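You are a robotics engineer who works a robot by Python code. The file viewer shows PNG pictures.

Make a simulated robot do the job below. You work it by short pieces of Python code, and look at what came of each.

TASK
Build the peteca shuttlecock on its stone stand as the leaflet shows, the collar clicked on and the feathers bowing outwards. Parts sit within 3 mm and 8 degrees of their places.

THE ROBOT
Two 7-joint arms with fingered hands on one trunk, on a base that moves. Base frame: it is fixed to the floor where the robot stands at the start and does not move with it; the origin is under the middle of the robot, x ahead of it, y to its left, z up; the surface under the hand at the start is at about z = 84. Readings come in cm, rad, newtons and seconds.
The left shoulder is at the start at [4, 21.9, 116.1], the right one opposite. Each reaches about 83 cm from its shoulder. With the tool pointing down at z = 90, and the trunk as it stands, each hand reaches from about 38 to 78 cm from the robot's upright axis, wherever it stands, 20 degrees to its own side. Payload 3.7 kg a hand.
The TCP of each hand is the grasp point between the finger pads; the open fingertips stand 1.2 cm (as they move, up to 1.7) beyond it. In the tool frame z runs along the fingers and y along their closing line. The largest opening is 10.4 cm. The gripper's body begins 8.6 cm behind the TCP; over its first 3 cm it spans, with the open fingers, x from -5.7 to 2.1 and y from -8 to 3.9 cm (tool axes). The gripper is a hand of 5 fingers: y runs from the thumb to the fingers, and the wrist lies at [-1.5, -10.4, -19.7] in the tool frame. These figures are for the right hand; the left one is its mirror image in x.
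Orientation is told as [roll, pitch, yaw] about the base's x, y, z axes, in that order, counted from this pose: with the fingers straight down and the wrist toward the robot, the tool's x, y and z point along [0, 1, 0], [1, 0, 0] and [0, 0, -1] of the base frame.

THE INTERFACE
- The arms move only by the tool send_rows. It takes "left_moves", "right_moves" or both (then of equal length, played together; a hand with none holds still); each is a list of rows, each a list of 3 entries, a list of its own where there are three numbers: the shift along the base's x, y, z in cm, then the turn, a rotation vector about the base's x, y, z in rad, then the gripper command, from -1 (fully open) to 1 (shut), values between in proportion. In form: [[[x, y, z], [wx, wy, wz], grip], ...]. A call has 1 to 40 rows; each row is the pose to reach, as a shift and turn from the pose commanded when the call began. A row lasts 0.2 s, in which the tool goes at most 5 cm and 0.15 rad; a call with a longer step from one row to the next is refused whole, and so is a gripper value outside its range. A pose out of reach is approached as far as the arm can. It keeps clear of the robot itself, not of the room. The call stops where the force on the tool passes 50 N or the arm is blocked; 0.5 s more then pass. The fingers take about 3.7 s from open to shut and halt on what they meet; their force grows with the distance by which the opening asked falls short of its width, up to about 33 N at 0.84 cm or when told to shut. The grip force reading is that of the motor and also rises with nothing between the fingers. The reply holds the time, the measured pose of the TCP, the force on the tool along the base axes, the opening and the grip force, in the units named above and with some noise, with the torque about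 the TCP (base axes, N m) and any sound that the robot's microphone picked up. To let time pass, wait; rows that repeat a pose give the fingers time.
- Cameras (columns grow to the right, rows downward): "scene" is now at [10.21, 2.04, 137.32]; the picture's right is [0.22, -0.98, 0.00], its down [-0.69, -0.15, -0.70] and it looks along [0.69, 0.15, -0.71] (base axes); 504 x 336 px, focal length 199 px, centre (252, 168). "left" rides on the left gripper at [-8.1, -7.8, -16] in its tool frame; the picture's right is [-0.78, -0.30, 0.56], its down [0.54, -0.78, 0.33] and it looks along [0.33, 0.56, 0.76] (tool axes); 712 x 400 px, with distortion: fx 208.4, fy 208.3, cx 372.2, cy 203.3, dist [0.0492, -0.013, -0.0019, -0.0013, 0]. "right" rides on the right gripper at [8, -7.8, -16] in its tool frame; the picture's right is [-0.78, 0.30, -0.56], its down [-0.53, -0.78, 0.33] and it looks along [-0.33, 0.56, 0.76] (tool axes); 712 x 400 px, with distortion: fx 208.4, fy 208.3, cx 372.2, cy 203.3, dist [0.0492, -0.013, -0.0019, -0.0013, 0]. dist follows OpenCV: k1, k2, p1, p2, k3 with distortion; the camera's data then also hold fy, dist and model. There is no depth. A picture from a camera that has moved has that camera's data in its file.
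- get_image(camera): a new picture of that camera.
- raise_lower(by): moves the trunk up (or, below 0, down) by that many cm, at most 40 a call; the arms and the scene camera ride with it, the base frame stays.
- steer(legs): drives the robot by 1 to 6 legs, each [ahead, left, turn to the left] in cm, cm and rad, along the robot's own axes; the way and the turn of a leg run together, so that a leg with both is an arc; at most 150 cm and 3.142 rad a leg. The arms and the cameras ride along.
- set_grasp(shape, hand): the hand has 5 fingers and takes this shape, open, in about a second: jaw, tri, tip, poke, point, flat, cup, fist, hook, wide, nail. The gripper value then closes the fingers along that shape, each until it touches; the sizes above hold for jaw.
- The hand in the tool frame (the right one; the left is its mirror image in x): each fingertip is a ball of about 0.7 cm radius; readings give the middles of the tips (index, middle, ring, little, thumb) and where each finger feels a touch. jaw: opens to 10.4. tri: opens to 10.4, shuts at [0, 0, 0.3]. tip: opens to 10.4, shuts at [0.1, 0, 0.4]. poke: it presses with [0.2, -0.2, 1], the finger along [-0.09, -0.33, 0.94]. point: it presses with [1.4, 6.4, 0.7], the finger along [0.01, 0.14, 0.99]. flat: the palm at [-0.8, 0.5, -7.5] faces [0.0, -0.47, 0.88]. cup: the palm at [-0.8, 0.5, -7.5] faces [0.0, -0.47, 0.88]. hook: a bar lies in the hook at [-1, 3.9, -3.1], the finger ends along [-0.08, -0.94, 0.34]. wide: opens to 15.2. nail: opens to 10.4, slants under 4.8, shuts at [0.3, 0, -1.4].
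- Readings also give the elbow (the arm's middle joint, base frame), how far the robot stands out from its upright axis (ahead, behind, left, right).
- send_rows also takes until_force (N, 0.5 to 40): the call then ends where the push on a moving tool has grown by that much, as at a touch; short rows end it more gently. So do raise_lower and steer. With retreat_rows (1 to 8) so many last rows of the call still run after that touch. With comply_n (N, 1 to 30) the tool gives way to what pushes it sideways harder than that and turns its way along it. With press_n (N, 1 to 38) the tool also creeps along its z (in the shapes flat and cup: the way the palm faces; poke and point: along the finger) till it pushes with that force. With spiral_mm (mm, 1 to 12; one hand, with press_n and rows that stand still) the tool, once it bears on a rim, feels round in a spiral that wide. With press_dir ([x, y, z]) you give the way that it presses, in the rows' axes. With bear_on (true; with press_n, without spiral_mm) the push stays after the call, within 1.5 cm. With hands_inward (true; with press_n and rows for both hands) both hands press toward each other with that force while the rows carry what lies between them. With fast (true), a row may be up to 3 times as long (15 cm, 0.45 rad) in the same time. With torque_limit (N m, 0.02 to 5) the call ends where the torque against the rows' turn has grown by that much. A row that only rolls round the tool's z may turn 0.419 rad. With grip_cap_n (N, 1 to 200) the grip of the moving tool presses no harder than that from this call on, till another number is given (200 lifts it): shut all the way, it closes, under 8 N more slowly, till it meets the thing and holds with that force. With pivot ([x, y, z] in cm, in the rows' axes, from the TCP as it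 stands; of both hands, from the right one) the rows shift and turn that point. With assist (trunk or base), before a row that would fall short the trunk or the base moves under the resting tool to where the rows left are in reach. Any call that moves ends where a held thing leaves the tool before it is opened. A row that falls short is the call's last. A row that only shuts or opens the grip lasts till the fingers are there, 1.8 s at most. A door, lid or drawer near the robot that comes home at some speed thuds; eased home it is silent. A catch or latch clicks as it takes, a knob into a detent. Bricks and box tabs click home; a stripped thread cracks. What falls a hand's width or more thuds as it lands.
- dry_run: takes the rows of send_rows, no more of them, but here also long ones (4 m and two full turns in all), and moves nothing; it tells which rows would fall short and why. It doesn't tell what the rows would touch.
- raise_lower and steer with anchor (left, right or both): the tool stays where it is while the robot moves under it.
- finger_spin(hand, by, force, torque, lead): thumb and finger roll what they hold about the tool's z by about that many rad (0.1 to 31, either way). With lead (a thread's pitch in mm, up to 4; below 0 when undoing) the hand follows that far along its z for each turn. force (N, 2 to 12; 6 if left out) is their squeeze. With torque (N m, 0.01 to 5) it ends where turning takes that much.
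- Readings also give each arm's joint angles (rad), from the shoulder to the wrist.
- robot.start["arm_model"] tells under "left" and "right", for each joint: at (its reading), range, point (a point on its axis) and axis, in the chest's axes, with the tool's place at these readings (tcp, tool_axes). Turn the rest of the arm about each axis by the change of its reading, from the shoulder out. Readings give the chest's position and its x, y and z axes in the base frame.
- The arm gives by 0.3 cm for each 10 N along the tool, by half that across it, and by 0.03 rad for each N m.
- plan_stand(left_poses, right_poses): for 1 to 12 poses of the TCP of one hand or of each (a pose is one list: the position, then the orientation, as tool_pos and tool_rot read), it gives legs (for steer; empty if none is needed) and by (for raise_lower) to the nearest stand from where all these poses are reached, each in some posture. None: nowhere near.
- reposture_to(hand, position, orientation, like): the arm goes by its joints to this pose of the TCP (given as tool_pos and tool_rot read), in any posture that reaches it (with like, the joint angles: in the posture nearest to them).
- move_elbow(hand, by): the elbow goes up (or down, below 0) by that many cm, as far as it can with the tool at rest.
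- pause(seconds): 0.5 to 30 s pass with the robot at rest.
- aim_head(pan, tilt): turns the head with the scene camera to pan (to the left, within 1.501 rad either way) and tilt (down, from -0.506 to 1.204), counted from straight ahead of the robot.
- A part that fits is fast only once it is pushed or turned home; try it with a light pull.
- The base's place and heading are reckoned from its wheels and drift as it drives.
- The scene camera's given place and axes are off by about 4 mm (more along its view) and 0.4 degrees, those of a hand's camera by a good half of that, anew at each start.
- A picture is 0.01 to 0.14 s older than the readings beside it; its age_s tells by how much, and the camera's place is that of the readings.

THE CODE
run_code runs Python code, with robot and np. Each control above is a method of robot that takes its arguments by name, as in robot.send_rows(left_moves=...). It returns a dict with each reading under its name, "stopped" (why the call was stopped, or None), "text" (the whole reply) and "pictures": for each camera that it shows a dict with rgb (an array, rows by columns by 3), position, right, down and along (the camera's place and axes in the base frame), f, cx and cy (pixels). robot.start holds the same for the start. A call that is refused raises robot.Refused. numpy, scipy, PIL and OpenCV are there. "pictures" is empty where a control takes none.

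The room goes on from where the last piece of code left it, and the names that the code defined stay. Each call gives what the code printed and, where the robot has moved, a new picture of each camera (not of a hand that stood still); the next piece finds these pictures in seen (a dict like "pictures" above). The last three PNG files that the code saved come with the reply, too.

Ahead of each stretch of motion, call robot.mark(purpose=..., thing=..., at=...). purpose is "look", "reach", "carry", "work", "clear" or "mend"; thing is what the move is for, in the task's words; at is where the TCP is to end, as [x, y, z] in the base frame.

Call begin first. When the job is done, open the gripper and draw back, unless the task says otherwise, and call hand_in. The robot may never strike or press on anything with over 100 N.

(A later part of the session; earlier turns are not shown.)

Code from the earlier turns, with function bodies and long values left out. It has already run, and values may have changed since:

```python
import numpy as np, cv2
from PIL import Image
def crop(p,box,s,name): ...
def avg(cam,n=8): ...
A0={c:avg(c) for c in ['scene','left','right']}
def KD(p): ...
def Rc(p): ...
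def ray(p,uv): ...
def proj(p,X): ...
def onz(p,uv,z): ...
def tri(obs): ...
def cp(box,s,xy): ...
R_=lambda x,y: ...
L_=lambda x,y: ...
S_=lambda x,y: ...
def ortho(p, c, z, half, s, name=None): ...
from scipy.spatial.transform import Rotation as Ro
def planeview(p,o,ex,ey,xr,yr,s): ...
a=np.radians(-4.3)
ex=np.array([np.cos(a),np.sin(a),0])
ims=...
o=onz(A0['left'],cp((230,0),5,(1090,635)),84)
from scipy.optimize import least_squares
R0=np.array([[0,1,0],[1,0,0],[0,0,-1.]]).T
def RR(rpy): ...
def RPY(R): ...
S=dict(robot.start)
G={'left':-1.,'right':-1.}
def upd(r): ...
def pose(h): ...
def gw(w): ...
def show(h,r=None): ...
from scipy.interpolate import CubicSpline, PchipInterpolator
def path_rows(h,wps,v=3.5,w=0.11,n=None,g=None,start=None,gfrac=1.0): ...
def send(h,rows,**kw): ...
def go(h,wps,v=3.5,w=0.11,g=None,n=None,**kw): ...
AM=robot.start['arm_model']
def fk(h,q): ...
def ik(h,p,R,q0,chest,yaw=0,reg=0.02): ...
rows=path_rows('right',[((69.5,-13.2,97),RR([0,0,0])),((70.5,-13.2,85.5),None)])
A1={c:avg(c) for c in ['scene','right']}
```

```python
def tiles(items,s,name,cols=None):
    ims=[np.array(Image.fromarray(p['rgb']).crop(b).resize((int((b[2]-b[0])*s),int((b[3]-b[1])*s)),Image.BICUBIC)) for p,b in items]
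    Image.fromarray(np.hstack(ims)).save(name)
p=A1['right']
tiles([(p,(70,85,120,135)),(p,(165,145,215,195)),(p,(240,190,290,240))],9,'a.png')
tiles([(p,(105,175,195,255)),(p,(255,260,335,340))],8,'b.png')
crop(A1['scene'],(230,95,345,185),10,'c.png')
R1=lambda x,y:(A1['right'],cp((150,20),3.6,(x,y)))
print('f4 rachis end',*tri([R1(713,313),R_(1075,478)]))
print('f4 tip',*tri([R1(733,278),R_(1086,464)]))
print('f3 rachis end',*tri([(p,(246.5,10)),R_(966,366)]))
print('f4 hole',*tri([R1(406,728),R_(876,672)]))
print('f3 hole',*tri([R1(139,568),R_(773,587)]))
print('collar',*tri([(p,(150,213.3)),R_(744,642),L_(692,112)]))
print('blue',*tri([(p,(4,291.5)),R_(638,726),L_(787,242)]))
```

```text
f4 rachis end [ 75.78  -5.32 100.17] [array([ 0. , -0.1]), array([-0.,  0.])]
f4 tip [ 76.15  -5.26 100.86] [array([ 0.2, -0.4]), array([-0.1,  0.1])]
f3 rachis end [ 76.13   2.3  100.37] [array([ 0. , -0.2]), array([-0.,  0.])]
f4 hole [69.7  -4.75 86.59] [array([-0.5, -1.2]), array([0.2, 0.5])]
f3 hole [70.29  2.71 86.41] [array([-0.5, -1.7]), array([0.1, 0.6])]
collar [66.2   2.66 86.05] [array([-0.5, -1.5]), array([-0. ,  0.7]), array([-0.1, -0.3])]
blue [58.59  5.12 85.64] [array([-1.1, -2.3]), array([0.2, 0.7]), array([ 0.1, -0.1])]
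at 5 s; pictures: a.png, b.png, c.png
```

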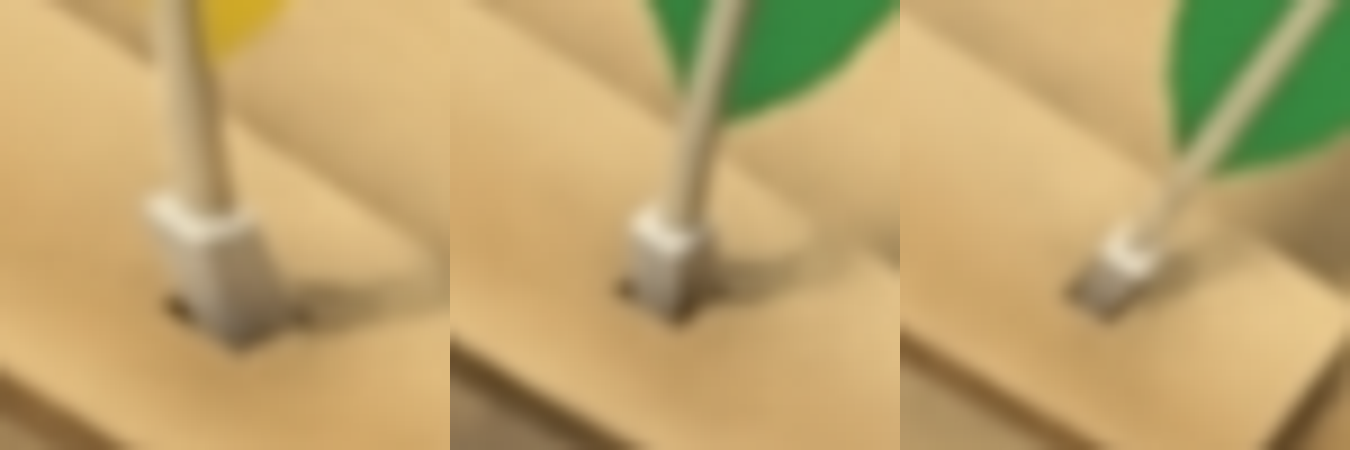

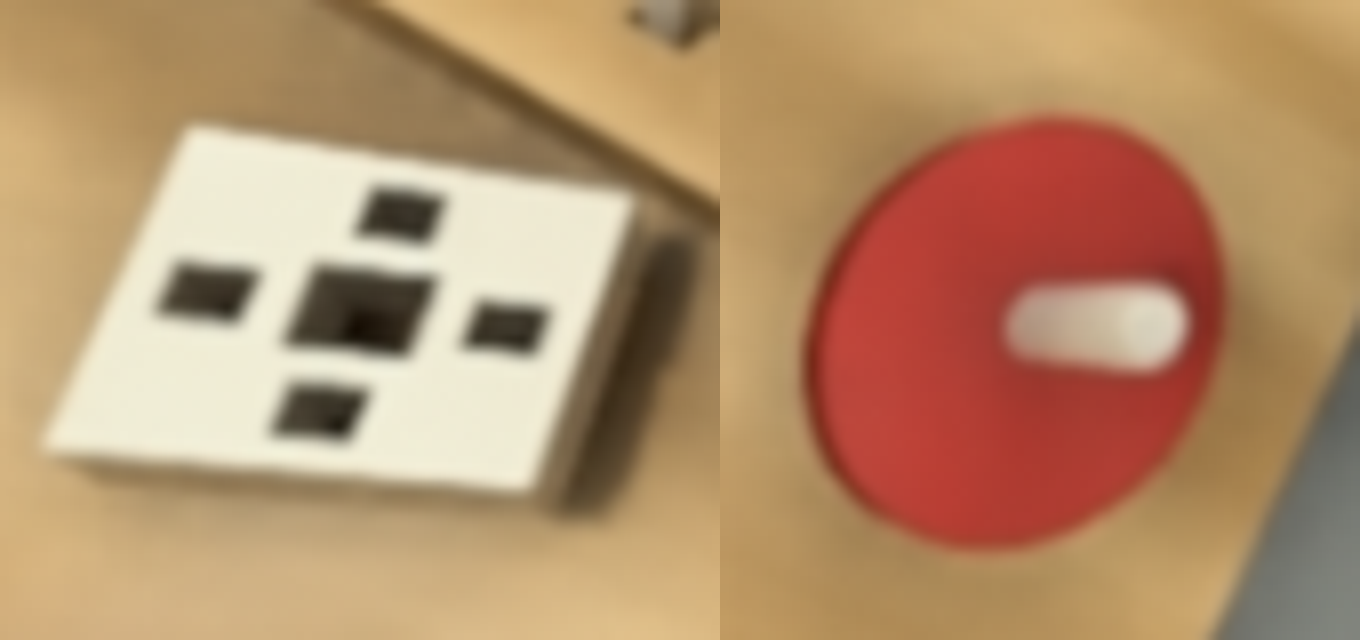

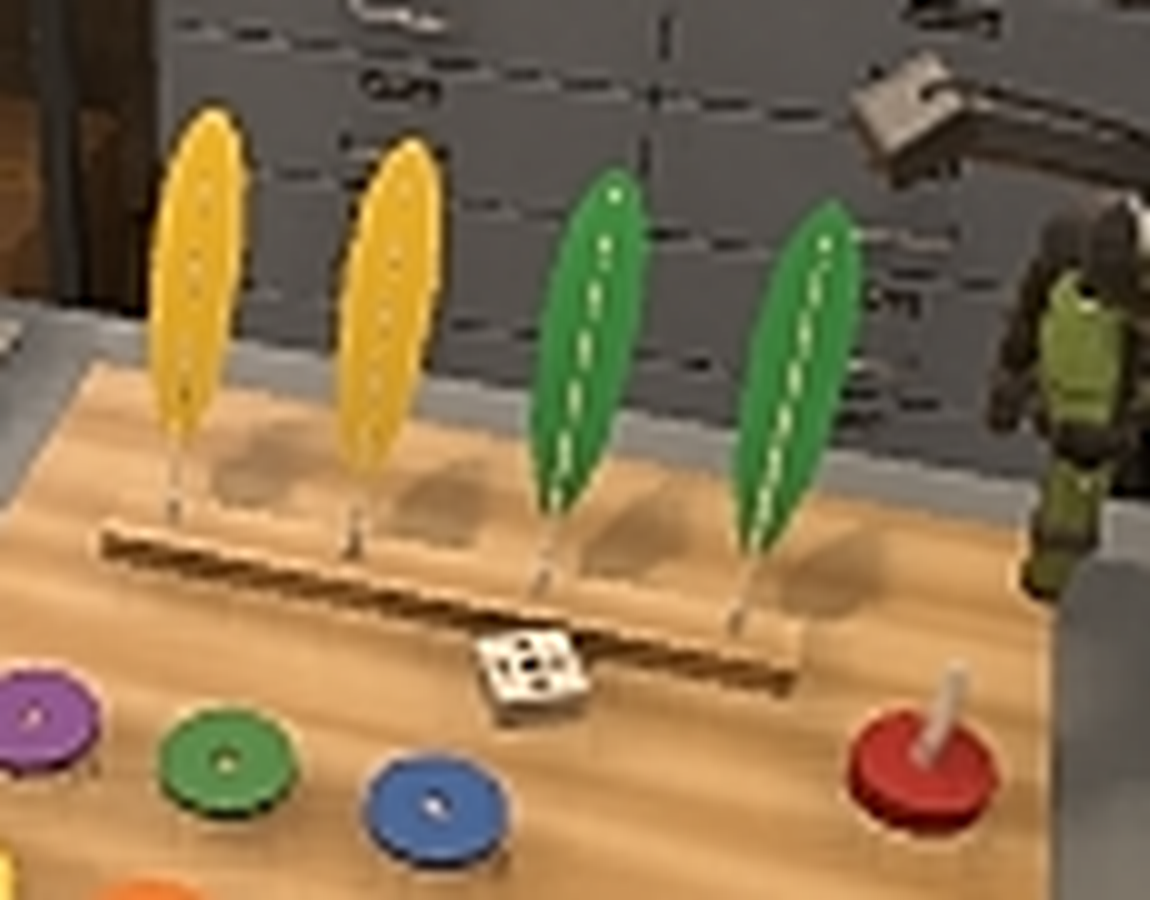

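```python
for i in range(4):
    r=robot.get_image(camera='right'); print(r['pictures']['right']['position'],r['pictures']['right']['along'], [k for k in r.keys()][:8])
B={c:avg(c) for c in ['scene','right','left']}
d=np.abs(B['scene']['rgb'].astype(int)-A0['scene']['rgb']).astype(np.uint8)
d2=np.abs(B['scene']['rgb'].astype(int)-A1['scene']['rgb']).astype(np.uint8)
Image.fromarray(np.clip(np.hstack([d,d2]).astype(int)*3,0,255).astype(np.uint8)).save('a.png')
p=A1['right']
print('pin top',*tri([(p,cp((255,260),8,(1153-720,327))),(A1['scene'],cp((230,95),10,(957,665)))]))
print('pin foot',*tri([(p,cp((255,260),8,(1035-720,324))),(A1['scene'],cp((230,95),10,(925,758)))]))
Image.fromarray(np.hstack([ortho(B[c],(64,-12),85.5,5,60) for c in ['scene','right']])).save('b.png')
```

```text
[ 62.13  -5.38 110.56] [ 0.56 -0.33 -0.76] ['stopped', 'text', 'taken', 'pictures']
[ 62.13  -5.38 110.56] [ 0.56 -0.33 -0.76] ['stopped', 'text', 'taken', 'pictures']
[ 62.13  -5.38 110.56] [ 0.56 -0.33 -0.76] ['stopped', 'text', 'taken', 'pictures']
[ 62.13  -5.38 110.56] [ 0.56 -0.33 -0.76] ['stopped', 'text', 'taken', 'pictures']
pin top [ 64.22 -11.83  90.58] [array([0.5, 0.2]), array([-0.1,  0. ])]
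pin foot [ 64.2  -11.85  86.03] [array([0.7, 0.3]), array([-0.2,  0. ])]
at 5 s; pictures: a.png, b.png
```

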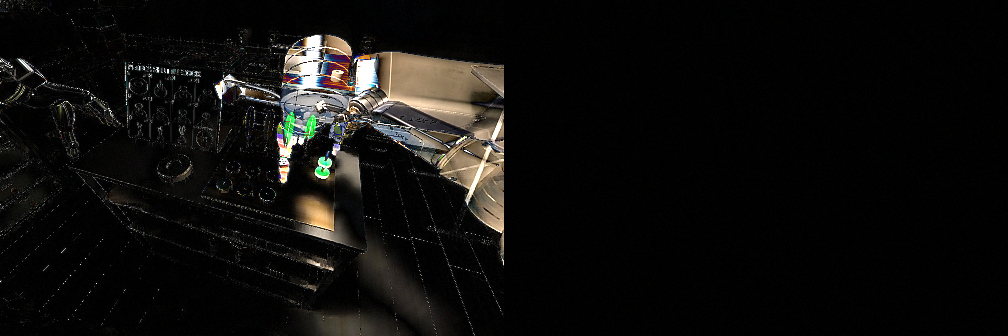

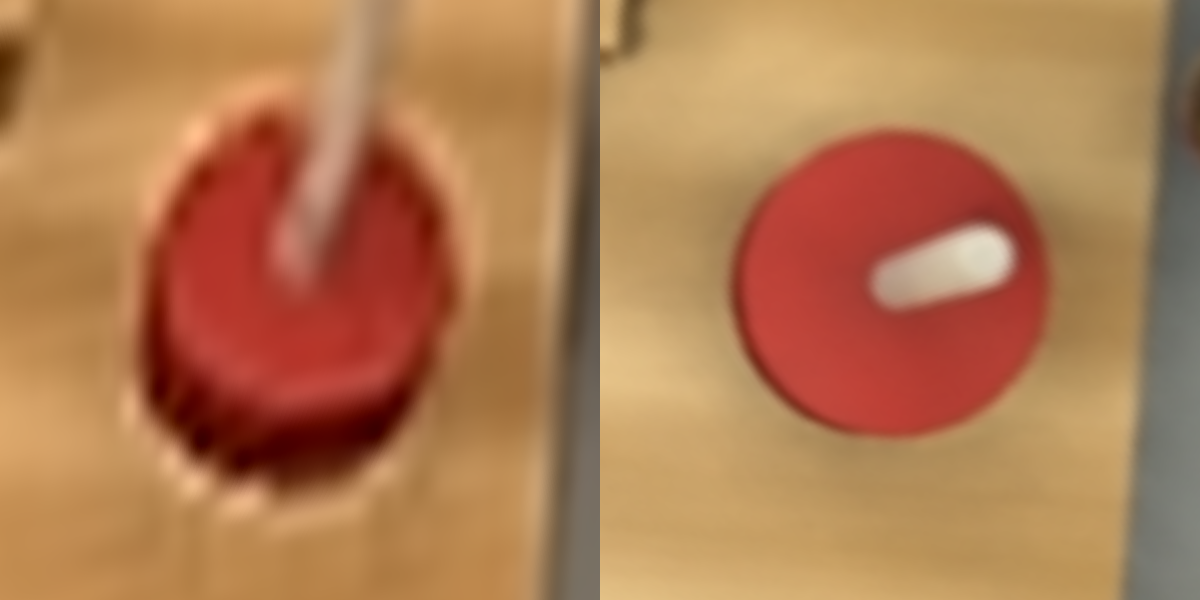

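```python
robot.mark(purpose='reach',thing='red base with its pin',at=[64.3,-11.8,85.85])
r=go('right',[((64.9,-11.9,92.3),RR([0,0,0])),((64.3,-11.8,85.85),None)],v=2.2,g=gw(6.4)); show('right')
A2={c:avg(c,5) for c in ['scene','right']}
crop(A2['right'],(290,170,450,310),7,'a.png')
print(r['text'])
```

```text
stopped None | t 6.6
   right tool_pos [64.3, -11.91, 85.99]
   right tool_rot [-0.001, -0.005, 0.002]
   right ft_force [0.3, -0.4, 3.0]
   right torque [-0.04, 0.01, -0.01]
   right width 6.44
   right grasp_force 0.1
   right fingertips [[0.86, 3.78, 0.42], [-0.95, 3.91, 0.37], [-2.52, -0.66, -5.51], [-3.6, -0.87, -6.28], [0.02, -4.04, 0.28]]
   right joint angles [1.414, 0.449, -1.653, 1.281, -2.236, 0.998, -2.075]
  >> right_touch: [-, [-1.26, 3.81, 1.13], -, -, [0.38, -4.49, 1.16]]
clock: 6.6
left_tool_pos: [38.35, 44.49, 110.63]
left_tool_rot: [-0.001, 0.002, -0.001]
left_ft_force: [0.7, 1.6, 0.4]
left_torque: [-0.04, 0.0, 0.0]
left_width: 10.36
left_grasp_force: 0.0
left_shape: jaw
left_fingertips: [[-0.6, 5.81, 0.26], [1.14, 5.88, 0.39], [2.75, 5.97, -0.04], [4.28, 5.77, -1.85], [-0.02, -5.89, 0.24]]
left_joint angles: [0.218, 1.372, 0.475, 1.988, 1.421, -1.677, 0.323]
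left_elbow: [6.93, 53.07, 111.21]
right_tool_pos: [64.3, -11.91, 85.99]
right_tool_rot: [-0.001, -0.005, 0.002]
right_ft_force: [0.3, -0.4, 3.0]
right_torque: [-0.04, 0.01, -0.01]
right_width: 6.44
right_grasp_force: 0.1
right_shape: tri
right_fingertips: [[0.86, 3.78, 0.42], [-0.95, 3.91, 0.37], [-2.52, -0.66, -5.51], [-3.6, -0.87, -6.28], [0.02, -4.04, 0.28]]
right_touch: [-, [-1.26, 3.81, 1.13], -, -, [0.38, -4.49, 1.16]]
right_joint angles: [1.414, 0.449, -1.653, 1.281, -2.236, 0.998, -2.075]
right_elbow: [32.89, -34.0, 111.14]
right joints allow a turn about the tool's z of: [1.222, -0.524]
trunk travel left (down, up): [-39.8, 7.3]
robot x, y, heading: [-0.22, 0.08, 0.002]
stands out: [71.2, 34.5, 60.0, 40.6]
chest position: [0.23, 0.05, 116.08]
chest axes: [[1.0, 0.0, -0.0016], [0.0, 1.0, -0.0015], [0.0016, 0.0015, 1.0]]
head pan, tilt: [0.216, 0.787]
at 7 s; pictures: scene, right, a.png
```

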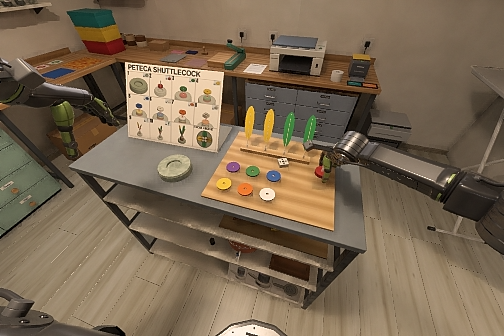

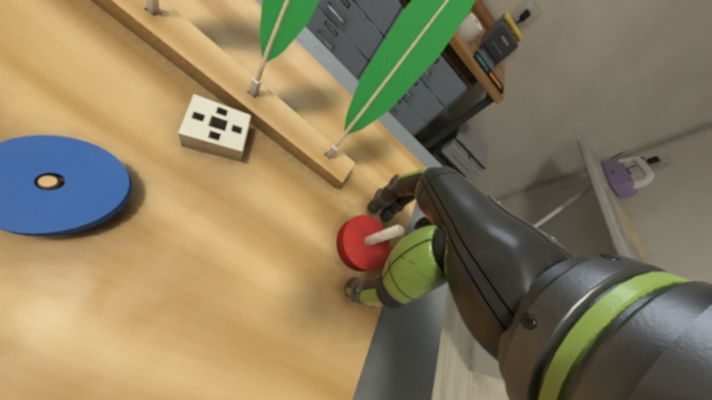

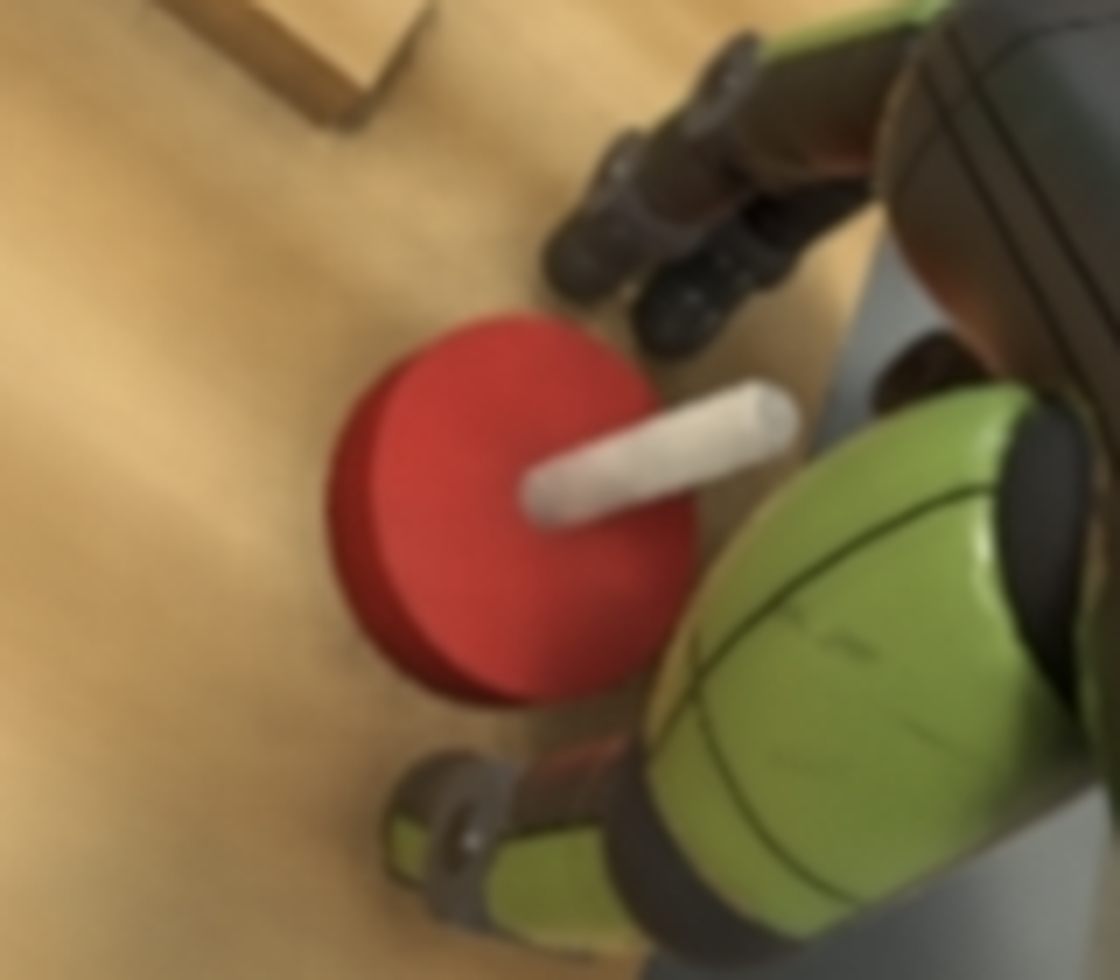

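```python
from scipy.ndimage import map_coordinates, gaussian_filter
def samp(p,uv):
    im=p['rgb'].astype(float); sh=uv.shape[:-1]; u=uv.reshape(-1,2)
    return np.stack([map_coordinates(im[...,c],[u[:,1],u[:,0]],order=3,mode='nearest') for c in range(3)],-1).reshape(*sh,3)
def circ_edges(p,c,r,dr=0.3,angs=None,thr=6):
    angs=np.radians(np.arange(0,360,6) if angs is None else np.array(angs)); rs=np.linspace(r-dr,r+dr,41)
    X=np.array(c)+rs[None,:,None]*np.stack([np.cos(angs),np.sin(angs),0*angs],-1)[:,None,:]
    uv=proj(p,X.reshape(-1,3)).reshape(len(angs),41,2); I=samp(p,uv)
    st=np.linalg.norm(uv[:,1]-uv[:,0],axis=-1)
    g=np.linalg.norm(np.gradient(gaussian_filter(I,(0,1.5,0)),axis=1),axis=-1)/st[:,None]; j=g.argmax(1)
    ok=(j>1)&(j<39)&(g.max(1)>thr)
    return uv[np.arange(len(angs)),j][ok]
def fit_circ(obs,c0,r=None,z=None,r0=2.5):
    def un(x): return np.array([x[0],x[1],x[2] if z is None else z]),(x[3] if r is None else r)
    def f(x):
        c,rr=un(x); return np.concatenate([np.linalg.norm(onz(p,uv,c[2])-c,axis=1)-rr for p,uv in obs])
    s=least_squares(f,[*c0,r0],loss='cauchy',f_scale=0.02); c,rr=un(s.x); return c,round(float(rr),3),round(float(np.median(np.abs(s.fun))),3)
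def draw(p,box,s,curves=(),pts=(),name=None):
    box=[int(b) for b in box]
    im=np.array(Image.fromarray(p['rgb']).crop(box).resize((int((box[2]-box[0])*s),int((box[3]-box[1])*s)),Image.BICUBIC))
    T=lambda uv:((np.array(uv)+.5-box[:2])*s).astype(np.int32)
    for c in curves: cv2.polylines(im,[T(proj(p,np.array(c)))],False,(0,255,255),1,cv2.LINE_AA)
    for q in pts: cv2.circle(im,tuple(map(int,T(q if len(q)==2 else proj(p,q)))),2,(255,0,255),-1)
    if name: Image.fromarray(im).save(name)
    return im
def circle(c,r): a=np.linspace(0,2*np.pi,60); return np.array(c)+r*np.c_[np.cos(a),np.sin(a),0*a]
R2=lambda x,y:(A2['right'],cp((290,170),7,(x,y)))
p=A1['right']
print('pin top',*tri([(p,cp((255,260),8,(1157-720,327))),R2(772,413)]))
print('pin foot',*tri([(p,cp((255,260),8,(1035-720,324))),R2(546,497)]))
e1=circ_edges(A1['right'],(64.2,-11.88,85.9),2.5,angs=range(-150,20,5))
c2=onz(A2['right'],R2(546,497)[1],86.0)
e2=circ_edges(A2['right'],c2,2.5,dr=.2,angs=range(-60,220,5))
print(fit_circ([(A1['right'],e1),(A2['right'],e2)],c2), fit_circ([(A2['right'],e2)],c2,r=2.5))
cb=(58.6,5.1,85.7)
for nm,q in [('A0r',A0['right']),('A0l',A0['left']),('A1',A1['right']),('A2',A2['right'])]:
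    e=circ_edges(q,cb,2.5,dr=.35); print(nm,len(e),fit_circ([(q,e)],cb,z=85.7))
print('collar',*tri([(p,(150,213.3)),(A2['right'],(218.3,123.2)),R_(744,642)]))
pp,Rr=pose('right')
tips=[pp+Rr@np.array(t) for t in S['right_fingertips']]
draw(A2['right'],(290,170,450,310),7,pts=list(e2)+tips,name='a.png')
tiles([(A2['right'],(170,60,280,170)),(A2['right'],(300,90,380,200))],7,'b.png')
```

```text
pin top [ 64.27 -11.75  90.59] [array([-0.5, -0.8]), array([0.7, 0.8])]
pin foot [ 64.2  -11.65  86.31] [array([-0.3, -0.4]), array([0.4, 0.5])]
(array([ 64.19, -11.66,  86.32]), 2.507, 0.018) (array([ 64.31, -11.71,  86.09]), 2.5, 0.012)
A0r 60 (array([58.7,  5.1, 85.7]), 2.461, 0.018)
A0l 60 (array([58.53,  5.15, 85.7 ]), 2.5, 0.012)
A1 43 (array([58.42,  5.04, 85.7 ]), 2.521, 0.01)
A2 45 (array([58.52,  5.07, 85.7 ]), 2.53, 0.004)
collar [66.21  2.62 86.06] [array([ 0.1, -1.4]), array([-0.7, -0.9]), array([0.1, 0.7])]
at 7 s; pictures: a.png, b.png
```

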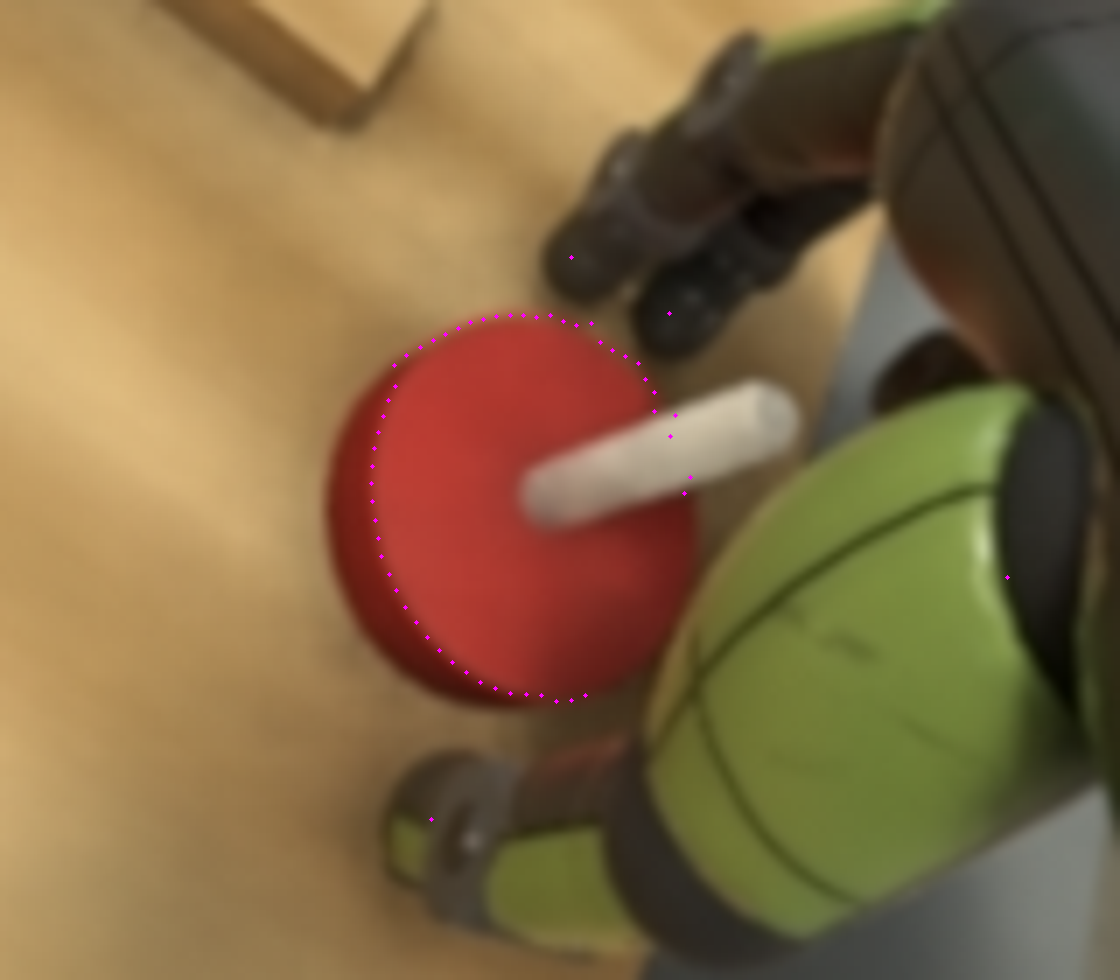

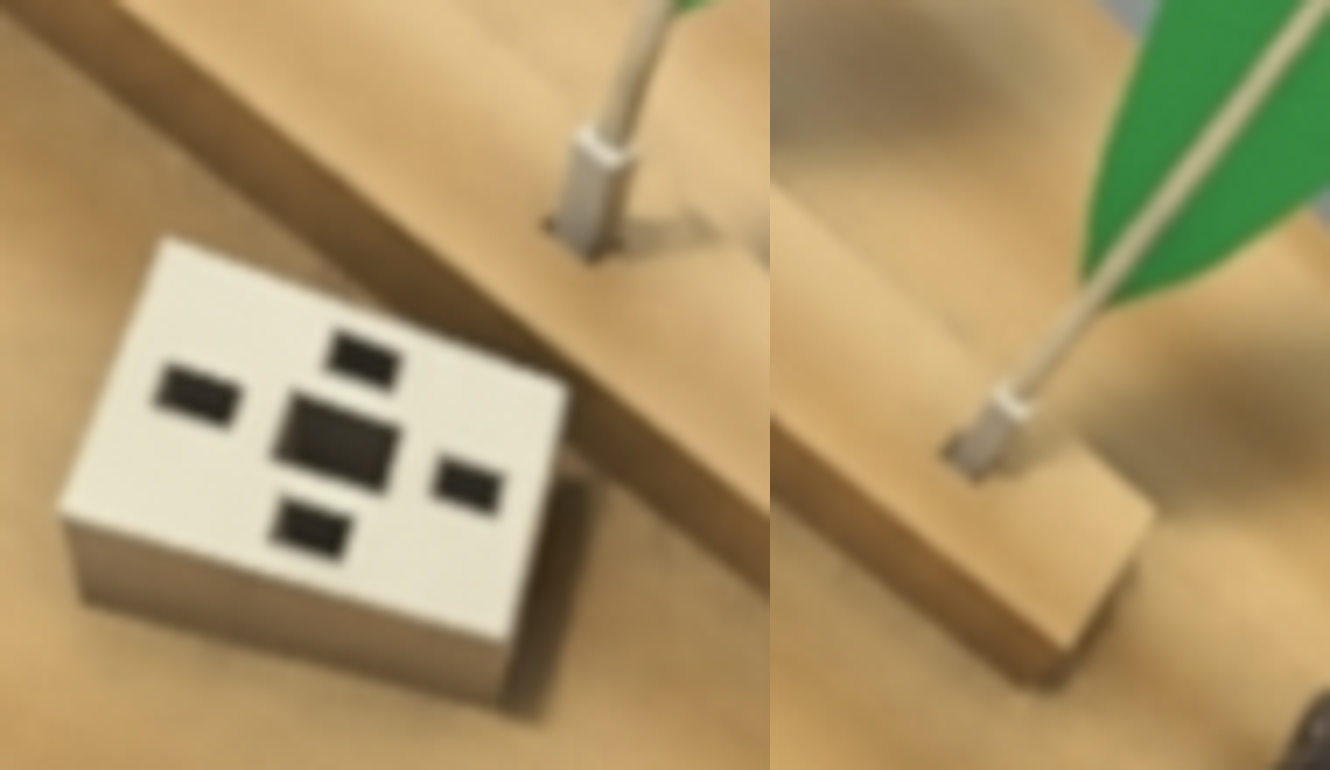

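```python
def rel(h,d,n=2,g=None,rv=(0,0,0),hold=0,**kw):
    g=G[h] if g is None else g
    rows=[[list(map(float,np.array(d)*min(1,(i+1)/n))),list(map(float,np.array(rv)*min(1,(i+1)/n))),float(g)] for i in range(n+hold)]
    return send(h,rows,**kw)
def close(h,d=(0,0,0),cap=10,g=1.0,**kw):
    d=list(map(float,d)); rows=([[d,[0,0,0],G[h]]] if np.linalg.norm(d)>0 else [])+[[d,[0,0,0],g]]
    return send(h,rows,grip_cap_n=cap,**kw)
r=close('right',(0.05,0.22,0.27),cap=10); show('right')
A3={c:avg(c,5) for c in ['right']}
crop(A3['right'],(290,170,450,310),6,'a.png')
```

```text
stopped None | t 8.4
   right tool_pos [64.37, -11.72, 86.17]
   right tool_rot [-0.001, -0.004, 0.002]
   right ft_force [0.2, 0.3, 0.4]
   right torque [-0.02, 0.0, -0.02]
   right width 4.2
   right grasp_force 10.2
   right fingertips [[0.79, 2.84, 0.4], [-0.99, 2.58, 0.27], [-2.51, -0.71, -5.93], [-3.62, -0.71, -6.63], [0.03, -3.09, 0.3]]
   right joint angles [1.417, 0.443, -1.651, 1.278, -2.232, 1.004, -2.077]
  >> right_touch: [[0.69, 2.41, 0.41], [-0.77, 2.13, 0.37], -, -, [0.06, -2.44, 0.38]]
at 8 s; pictures: scene, right, a.png
```

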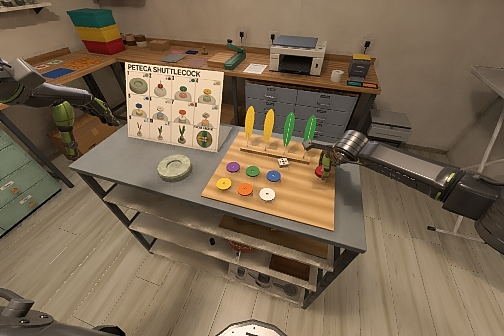

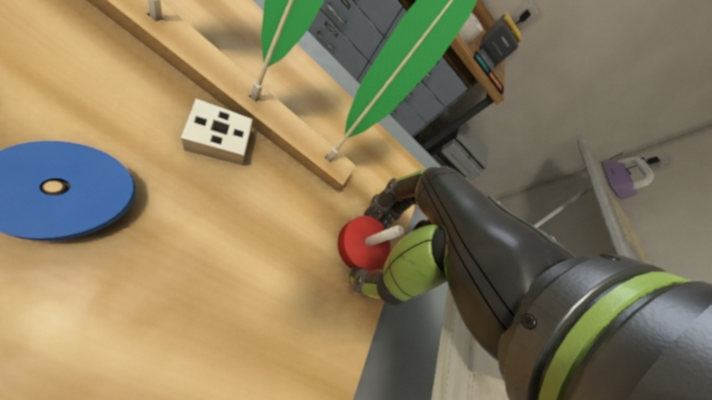

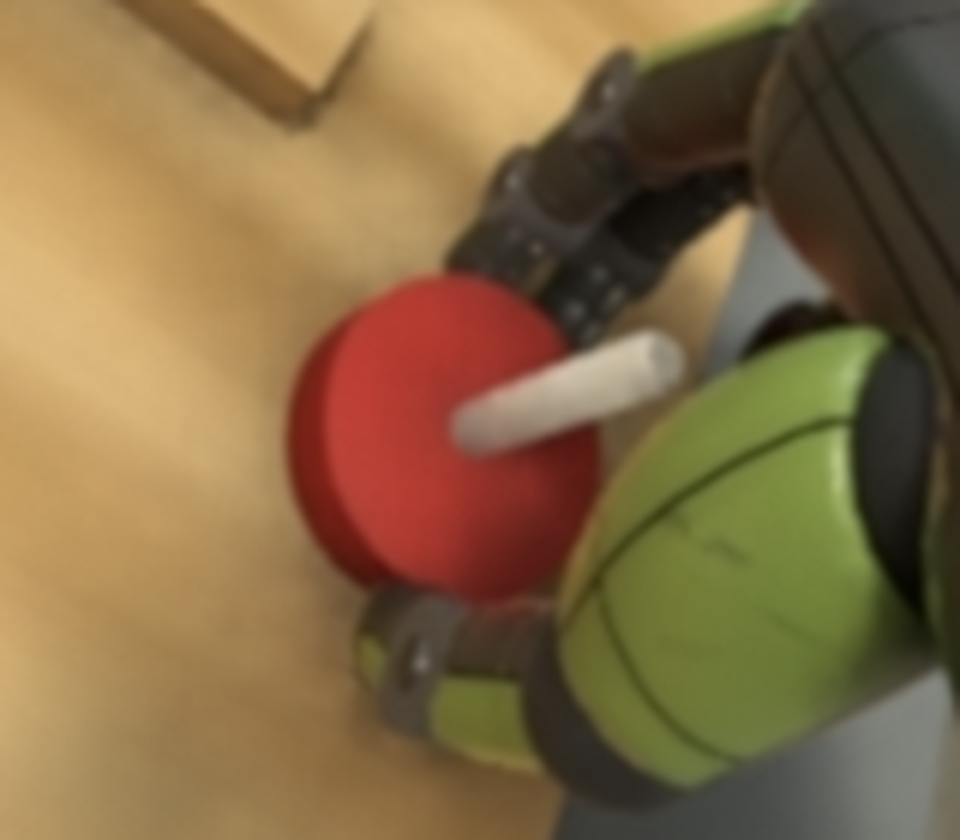

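```python
def Rf(yaw,tilt): return Ro.from_euler('z',yaw).as_matrix()@Ro.from_euler('y',tilt).as_matrix()@R0
print(Rf(0,.38))
import time
for ch in [(0,26,116),(4,28,123)]:
  ch=np.array(ch,float); print('chest',ch)
  q=np.array(S['right_joint angles'])
  for p in [(55,41,89),(51,21,86),(50,6,86),(66,3,86)]:
    qq,e,pts=ik('right',p,RR([0,0,0]),q,ch); print(' disc',p,qq,round(e,2),pts[3])
  for h in ['right','left']:
    for fy in [17.5,-5]:
        q1,e,pts=ik(h,(75.5,fy,97),Rf(-.07,.38),np.array(S[h+'_joint angles']),ch); print(h,'pick',fy,q1,round(e,2),pts[3])
    for sg in [1,-1]:
        q=np.array(S[h+'_joint angles'])
        for yd in range(0,181,15):
            y=np.radians(sg*yd); p=np.array([55+5.2*np.cos(y),41+5.2*np.sin(y),104])
            q,e,pts=ik(h,p,Rf(y,.38),q,ch)
            if yd%45==0: print('  ',h,sg*yd,q,round(e,2),pts[3])
```

```text
[[ 0.    0.93 -0.37]
 [ 1.    0.    0.  ]
 [ 0.   -0.37 -0.93]]
chest [  0.  26. 116.]
 disc (55, 41, 89) [ 1.44 -0.2  -1.66  1.06 -2.29  1.31 -1.74] 0.0 [ 34.24  12.23 112.06]
 disc (51, 21, 86) [ 1.38  0.46 -1.68  1.79 -2.43  1.33 -1.65] 0.0 [ 32.6   -8.38 110.27]
 disc (50, 6, 86) [ 1.37  0.91 -1.68  1.97 -2.42  1.13 -1.85] 0.0 [ 24.45 -19.95 111.69]
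 disc (66, 3, 86) [ 1.4   0.61 -1.63  1.19 -2.09  0.87 -2.35] 0.0 [ 30.54 -12.76 111.41]
right pick 17.5 [ 1.58 -0.12 -1.31  0.13 -1.94  1.14 -2.79] 6.21 [ 35.11   9.44 117.  ]
right pick -5 [ 1.62  0.28 -1.69  0.31 -1.57  1.11 -2.95] 6.24 [ 34.86  -2.96 117.33]
   right 0 [ 1.75 -0.35 -1.57  0.44 -1.64  1.39 -2.33] 3.44 [ 32.45  16.63 121.33]
   right 45 [ 1.74 -0.35 -1.55  0.54 -1.55  1.26 -2.95] 4.9 [ 32.48  16.63 121.17]
   right 90 [ 1.89 -0.18 -1.78  1.18 -1.57  0.98 -2.95] 11.85 [ 33.25  11.56 125.25]
   right 135 [ 2.25 -0.35 -2.52  1.04 -2.81 -0.97 -1.89] 9.33 [ 27.64  15.84 133.33]
   right 180 [ 2.42 -0.35 -2.52  1.26 -2.81 -1.01 -2.59] 10.94 [ 24.38  15.74 137.15]
   right 0 [ 1.75 -0.35 -1.57  0.44 -1.64  1.39 -2.33] 3.44 [ 32.45  16.63 121.33]
   right -45 [ 1.76 -0.35 -1.57  0.44 -1.7   1.64 -1.58] 1.82 [ 32.39  16.63 121.62]
   right -90 [ 1.77 -0.35 -1.57  0.5  -1.6   1.88 -0.75] 0.78 [ 32.33  16.63 121.91]
   right -135 [ 1.78 -0.35 -1.57  0.58 -1.36  1.92  0.16] 1.02 [ 32.28  16.63 122.14]
   right -180 [ 1.78 -0.35 -1.57  0.62 -1.18  1.75  1.01] 2.38 [ 32.27  16.63 122.23]
left pick 17.5 [ 1.57 -0.33 -1.31  0.13  1.16 -1.02  0.45] 9.51 [ 33.21  35.58 116.54]
left pick -5 [ 1.53 -0.35 -1.57  0.47  1.24 -0.78  0.93] 18.58 [ 32.91  34.89 115.05]
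   left 0 [ 1.4   0.24 -0.73  1.02  0.8  -1.88  0.47] 0.0 [ 34.73  54.   112.19]
   left 45 [ 1.47  0.41 -1.01  1.16  0.98 -1.96  1.33] 0.0 [ 33.53  58.87 114.38]
   left 90 [ 1.7   0.55 -1.46  1.31  1.43 -1.96  2.29] 0.0 [ 31.68  62.47 120.1 ]
   left 135 [ 2.29  0.31 -2.48  1.39  2.37 -1.47  2.95] 0.0 [ 27.89  56.23 135.02]
   left 180 [ 1.95  0.1  -2.52  0.57  2.67 -1.96  2.95] 11.83 [ 33.84  49.62 126.38]
   left 0 [ 1.4   0.24 -0.73  1.02  0.8  -1.88  0.47] 0.0 [ 34.73  54.   112.19]
   left -45 [ 1.41  0.19 -0.75  0.98  0.99 -1.83 -0.21] 0.0 [ 35.08  52.3  112.62]
   left -90 [ 1.39  0.19 -0.76  1.08  1.2  -1.95 -0.83] 0.0 [ 35.01  52.17 111.9 ]
   left -135 [ 1.5   0.34 -1.08  1.23  1.62 -1.96 -1.42] 0.0 [ 34.34  56.5  114.88]
   left -180 [ 1.68  0.48 -1.41  1.35  1.84 -1.96 -2.18] 0.0 [ 32.73  60.45 119.54]
chest [  4.  28. 123.]
 disc (55, 41, 89) [ 1.31 -0.12 -1.72  1.25 -2.45  1.32 -1.59] 0.0 [ 37.95  11.51 114.58]
 disc (51, 21, 86) [ 1.21  0.53 -1.72  1.87 -2.64  1.31 -1.57] 0.0 [ 34.32  -8.33 112.63]
 disc (50, 6, 86) [ 1.19  0.98 -1.72  2.01 -2.65  1.04 -1.74] 0.0 [ 25.66 -19.39 115.6 ]
 disc (66, 3, 86) [ 1.3   0.71 -1.7   1.3  -2.25  0.76 -2.19] 0.0 [ 32.26 -13.19 115.88]
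right pick 17.5 [ 1.5  -0.09 -1.59  0.13 -1.67  1.13 -2.81] 3.37 [ 39.15  10.82 120.86]
right pick -5 [ 1.52  0.36 -1.69  0.39 -1.57  1.08 -2.95] 4.08 [ 38.22  -3.32 121.31]
   right 0 [ 1.63 -0.35 -1.57  0.5  -1.73  1.43 -2.28] 0.16 [ 36.88  18.64 124.85]
   right 45 [ 1.64 -0.35 -1.59  0.58 -1.57  1.29 -2.95] 1.68 [ 36.87  18.64 124.99]
   right 90 [ 1.83 -0.16 -1.87  1.28 -1.57  0.93 -2.95] 9.22 [ 37.93  12.92 130.39]
   right 135 [ 2.27 -0.35 -2.52  1.3  -2.81 -0.75 -1.94] 8.11 [ 31.34  17.83 140.74]
   right 180 [ 2.44 -0.35 -2.52  1.52 -2.81 -0.78 -2.65] 9.75 [ 28.1   17.83 144.37]
   right 0 [ 1.63 -0.35 -1.57  0.5  -1.73  1.43 -2.28] 0.16 [ 36.88  18.64 124.85]
   right -45 [ 1.65 -0.21 -1.6   0.78 -1.74  1.65 -1.37] 0.0 [ 38.34  14.47 125.4 ]
   right -90 [ 1.63 -0.16 -1.56  0.95 -1.64  1.85 -0.48] 0.0 [ 38.79  12.82 124.98]
   right -135 [ 1.59 -0.2  -1.48  0.96 -1.5   1.9   0.4 ] 0.0 [ 38.53  14.07 123.81]
   right -180 [ 1.57 -0.3  -1.42  0.81 -1.44  1.79  1.15] 0.0 [ 37.5   17.26 123.22]
left pick 17.5 [ 1.48 -0.35 -1.57  0.17  1.36 -0.99  0.53] 7.67 [ 36.81  36.9  120.47]
left pick -5 [ 1.42 -0.35 -1.57  0.54  1.13 -0.76  1.02] 17.86 [ 36.61  36.9  118.8 ]
   left 0 [ 1.24  0.36 -0.88  1.32  0.9  -1.81  0.68] 0.0 [ 36.85  59.39 114.52]
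   left 45 [ 1.27  0.47 -0.98  1.44  0.94 -1.96  1.49] 0.0 [ 35.86  62.67 115.62]
   left 90 [ 1.48  0.6  -1.35  1.56  1.33 -1.96  2.47] 0.0 [ 35.    66.06 121.27]
   left 135 [ 2.22  0.32 -2.52  1.53  2.37 -1.32  2.95] 2.26 [ 33.09  58.4  140.3 ]
   left 180 [ 2.06  0.36 -2.52  1.24  2.74 -1.44  2.95] 13.53 [ 35.18  59.65 135.85]
   left 0 [ 1.24  0.36 -0.88  1.32  0.9  -1.81  0.68] 0.0 [ 36.85  59.39 114.52]
   left -45 [ 1.26  0.31 -0.91  1.29  1.09 -1.73 -0.01] 0.0 [ 37.48  57.75 114.99]
   left -90 [ 1.26  0.3  -0.93  1.35  1.3  -1.8  -0.66] 0.0 [ 37.5   57.4  114.73]
   left -135 [ 1.24  0.34 -0.96  1.48  1.47 -1.95 -1.29] 0.0 [ 37.04  58.8  114.5 ]
   left -180 [ 1.4   0.49 -1.22  1.59  1.67 -1.96 -2.01] 0.0 [ 36.33  63.1  118.88]
at 8 s; pictures: none, as the robot has not moved
```

```python
ims=[ortho(A0[c],(25,15),z,45,5) for z in [28] for c in ['scene','left','right']]
Image.fromarray(np.hstack(ims)).save('a.png')
crop(A0['scene'],(0,130,400,336),3.4,'b.png')
```

```text
at 8 s; pictures: a.png, b.png
```

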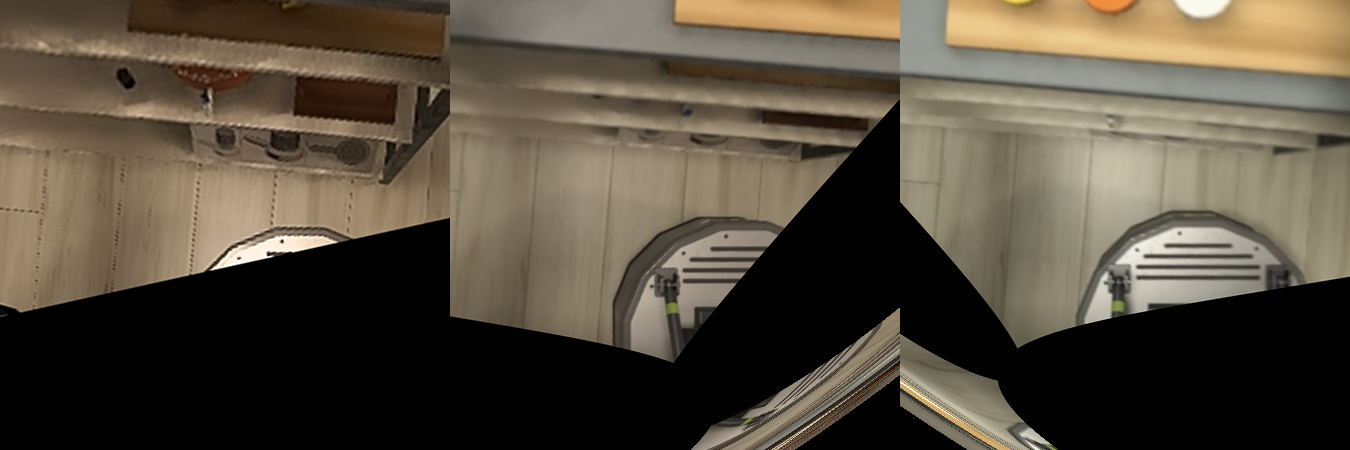

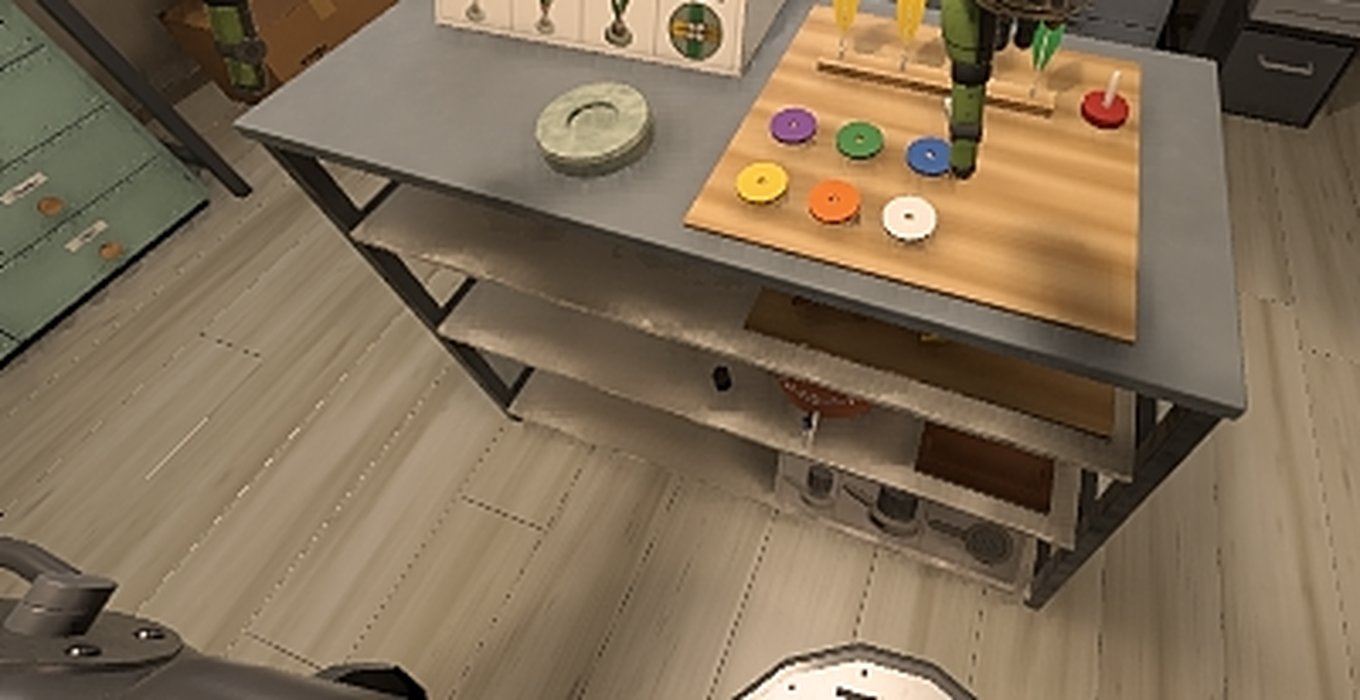

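```python
robot.mark(purpose='carry',thing='red base with its pin',at=[55,40.7,87.8])
r=go('right',[((63.5,-10.8,90.5),RR([0,0,0])),((55,-1,94.5),None),((46,11.6,94.5),None)],v=3.5); show('right')
A4={c:avg(c,4) for c in ['right','left','scene']}; P4=pose('right')
if r['stopped'] is None:
    r=upd(robot.steer(legs=[[9,29,0]])); show('right'); print(S['robot x, y, heading'],S['chest position'])
A5={c:avg(c,6) for c in ['right','left','scene']}; P5=pose('right')
crop(A5['right'],(220,170,450,370),5,'a.png')
```

```text
stopped None | t 11.3
   right tool_pos [45.96, 11.49, 94.4]
   right tool_rot [-0.002, 0.004, -0.001]
   right ft_force [-0.4, -0.5, -0.5]
   right torque [-0.02, -0.05, -0.02]
   right width 4.22
   right grasp_force 10.0
   right fingertips [[0.79, 2.84, 0.4], [-0.99, 2.58, 0.27], [-2.56, -0.41, -6.59], [-3.73, -0.47, -7.15], [0.03, -3.09, 0.3]]
   right joint angles [1.566, -0.014, -1.623, 1.632, -2.218, 1.574, -1.48]
  >> right_touch: [[0.74, 2.34, 0.42], [-0.71, 2.09, 0.4], -, -, [-0.03, -2.53, 0.26]]
stopped None | t 14.1
   right tool_pos [55.12, 41.11, 94.39]
   right tool_rot [-0.002, 0.006, 0.003]
   right ft_force [-0.5, -0.5, 1.0]
   right torque [0.01, -0.02, 0.01]
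   right width 4.22
   right grasp_force 9.6
   right fingertips [[0.79, 2.84, 0.4], [-0.99, 2.58, 0.27], [-2.56, -0.41, -6.59], [-3.73, -0.47, -7.15], [0.03, -3.09, 0.3]]
   right joint angles [1.566, -0.016, -1.621, 1.63, -2.218, 1.573, -1.482]
  >> right_touch: [[0.74, 2.22, 0.35], [-0.66, 2.17, 0.35], -, -, [0.04, -2.5, 0.35]]
[8.64, 29.14, -0.001] [9.26, 29.69, 116.0]
at 14 s; pictures: scene, right, left, a.png
```

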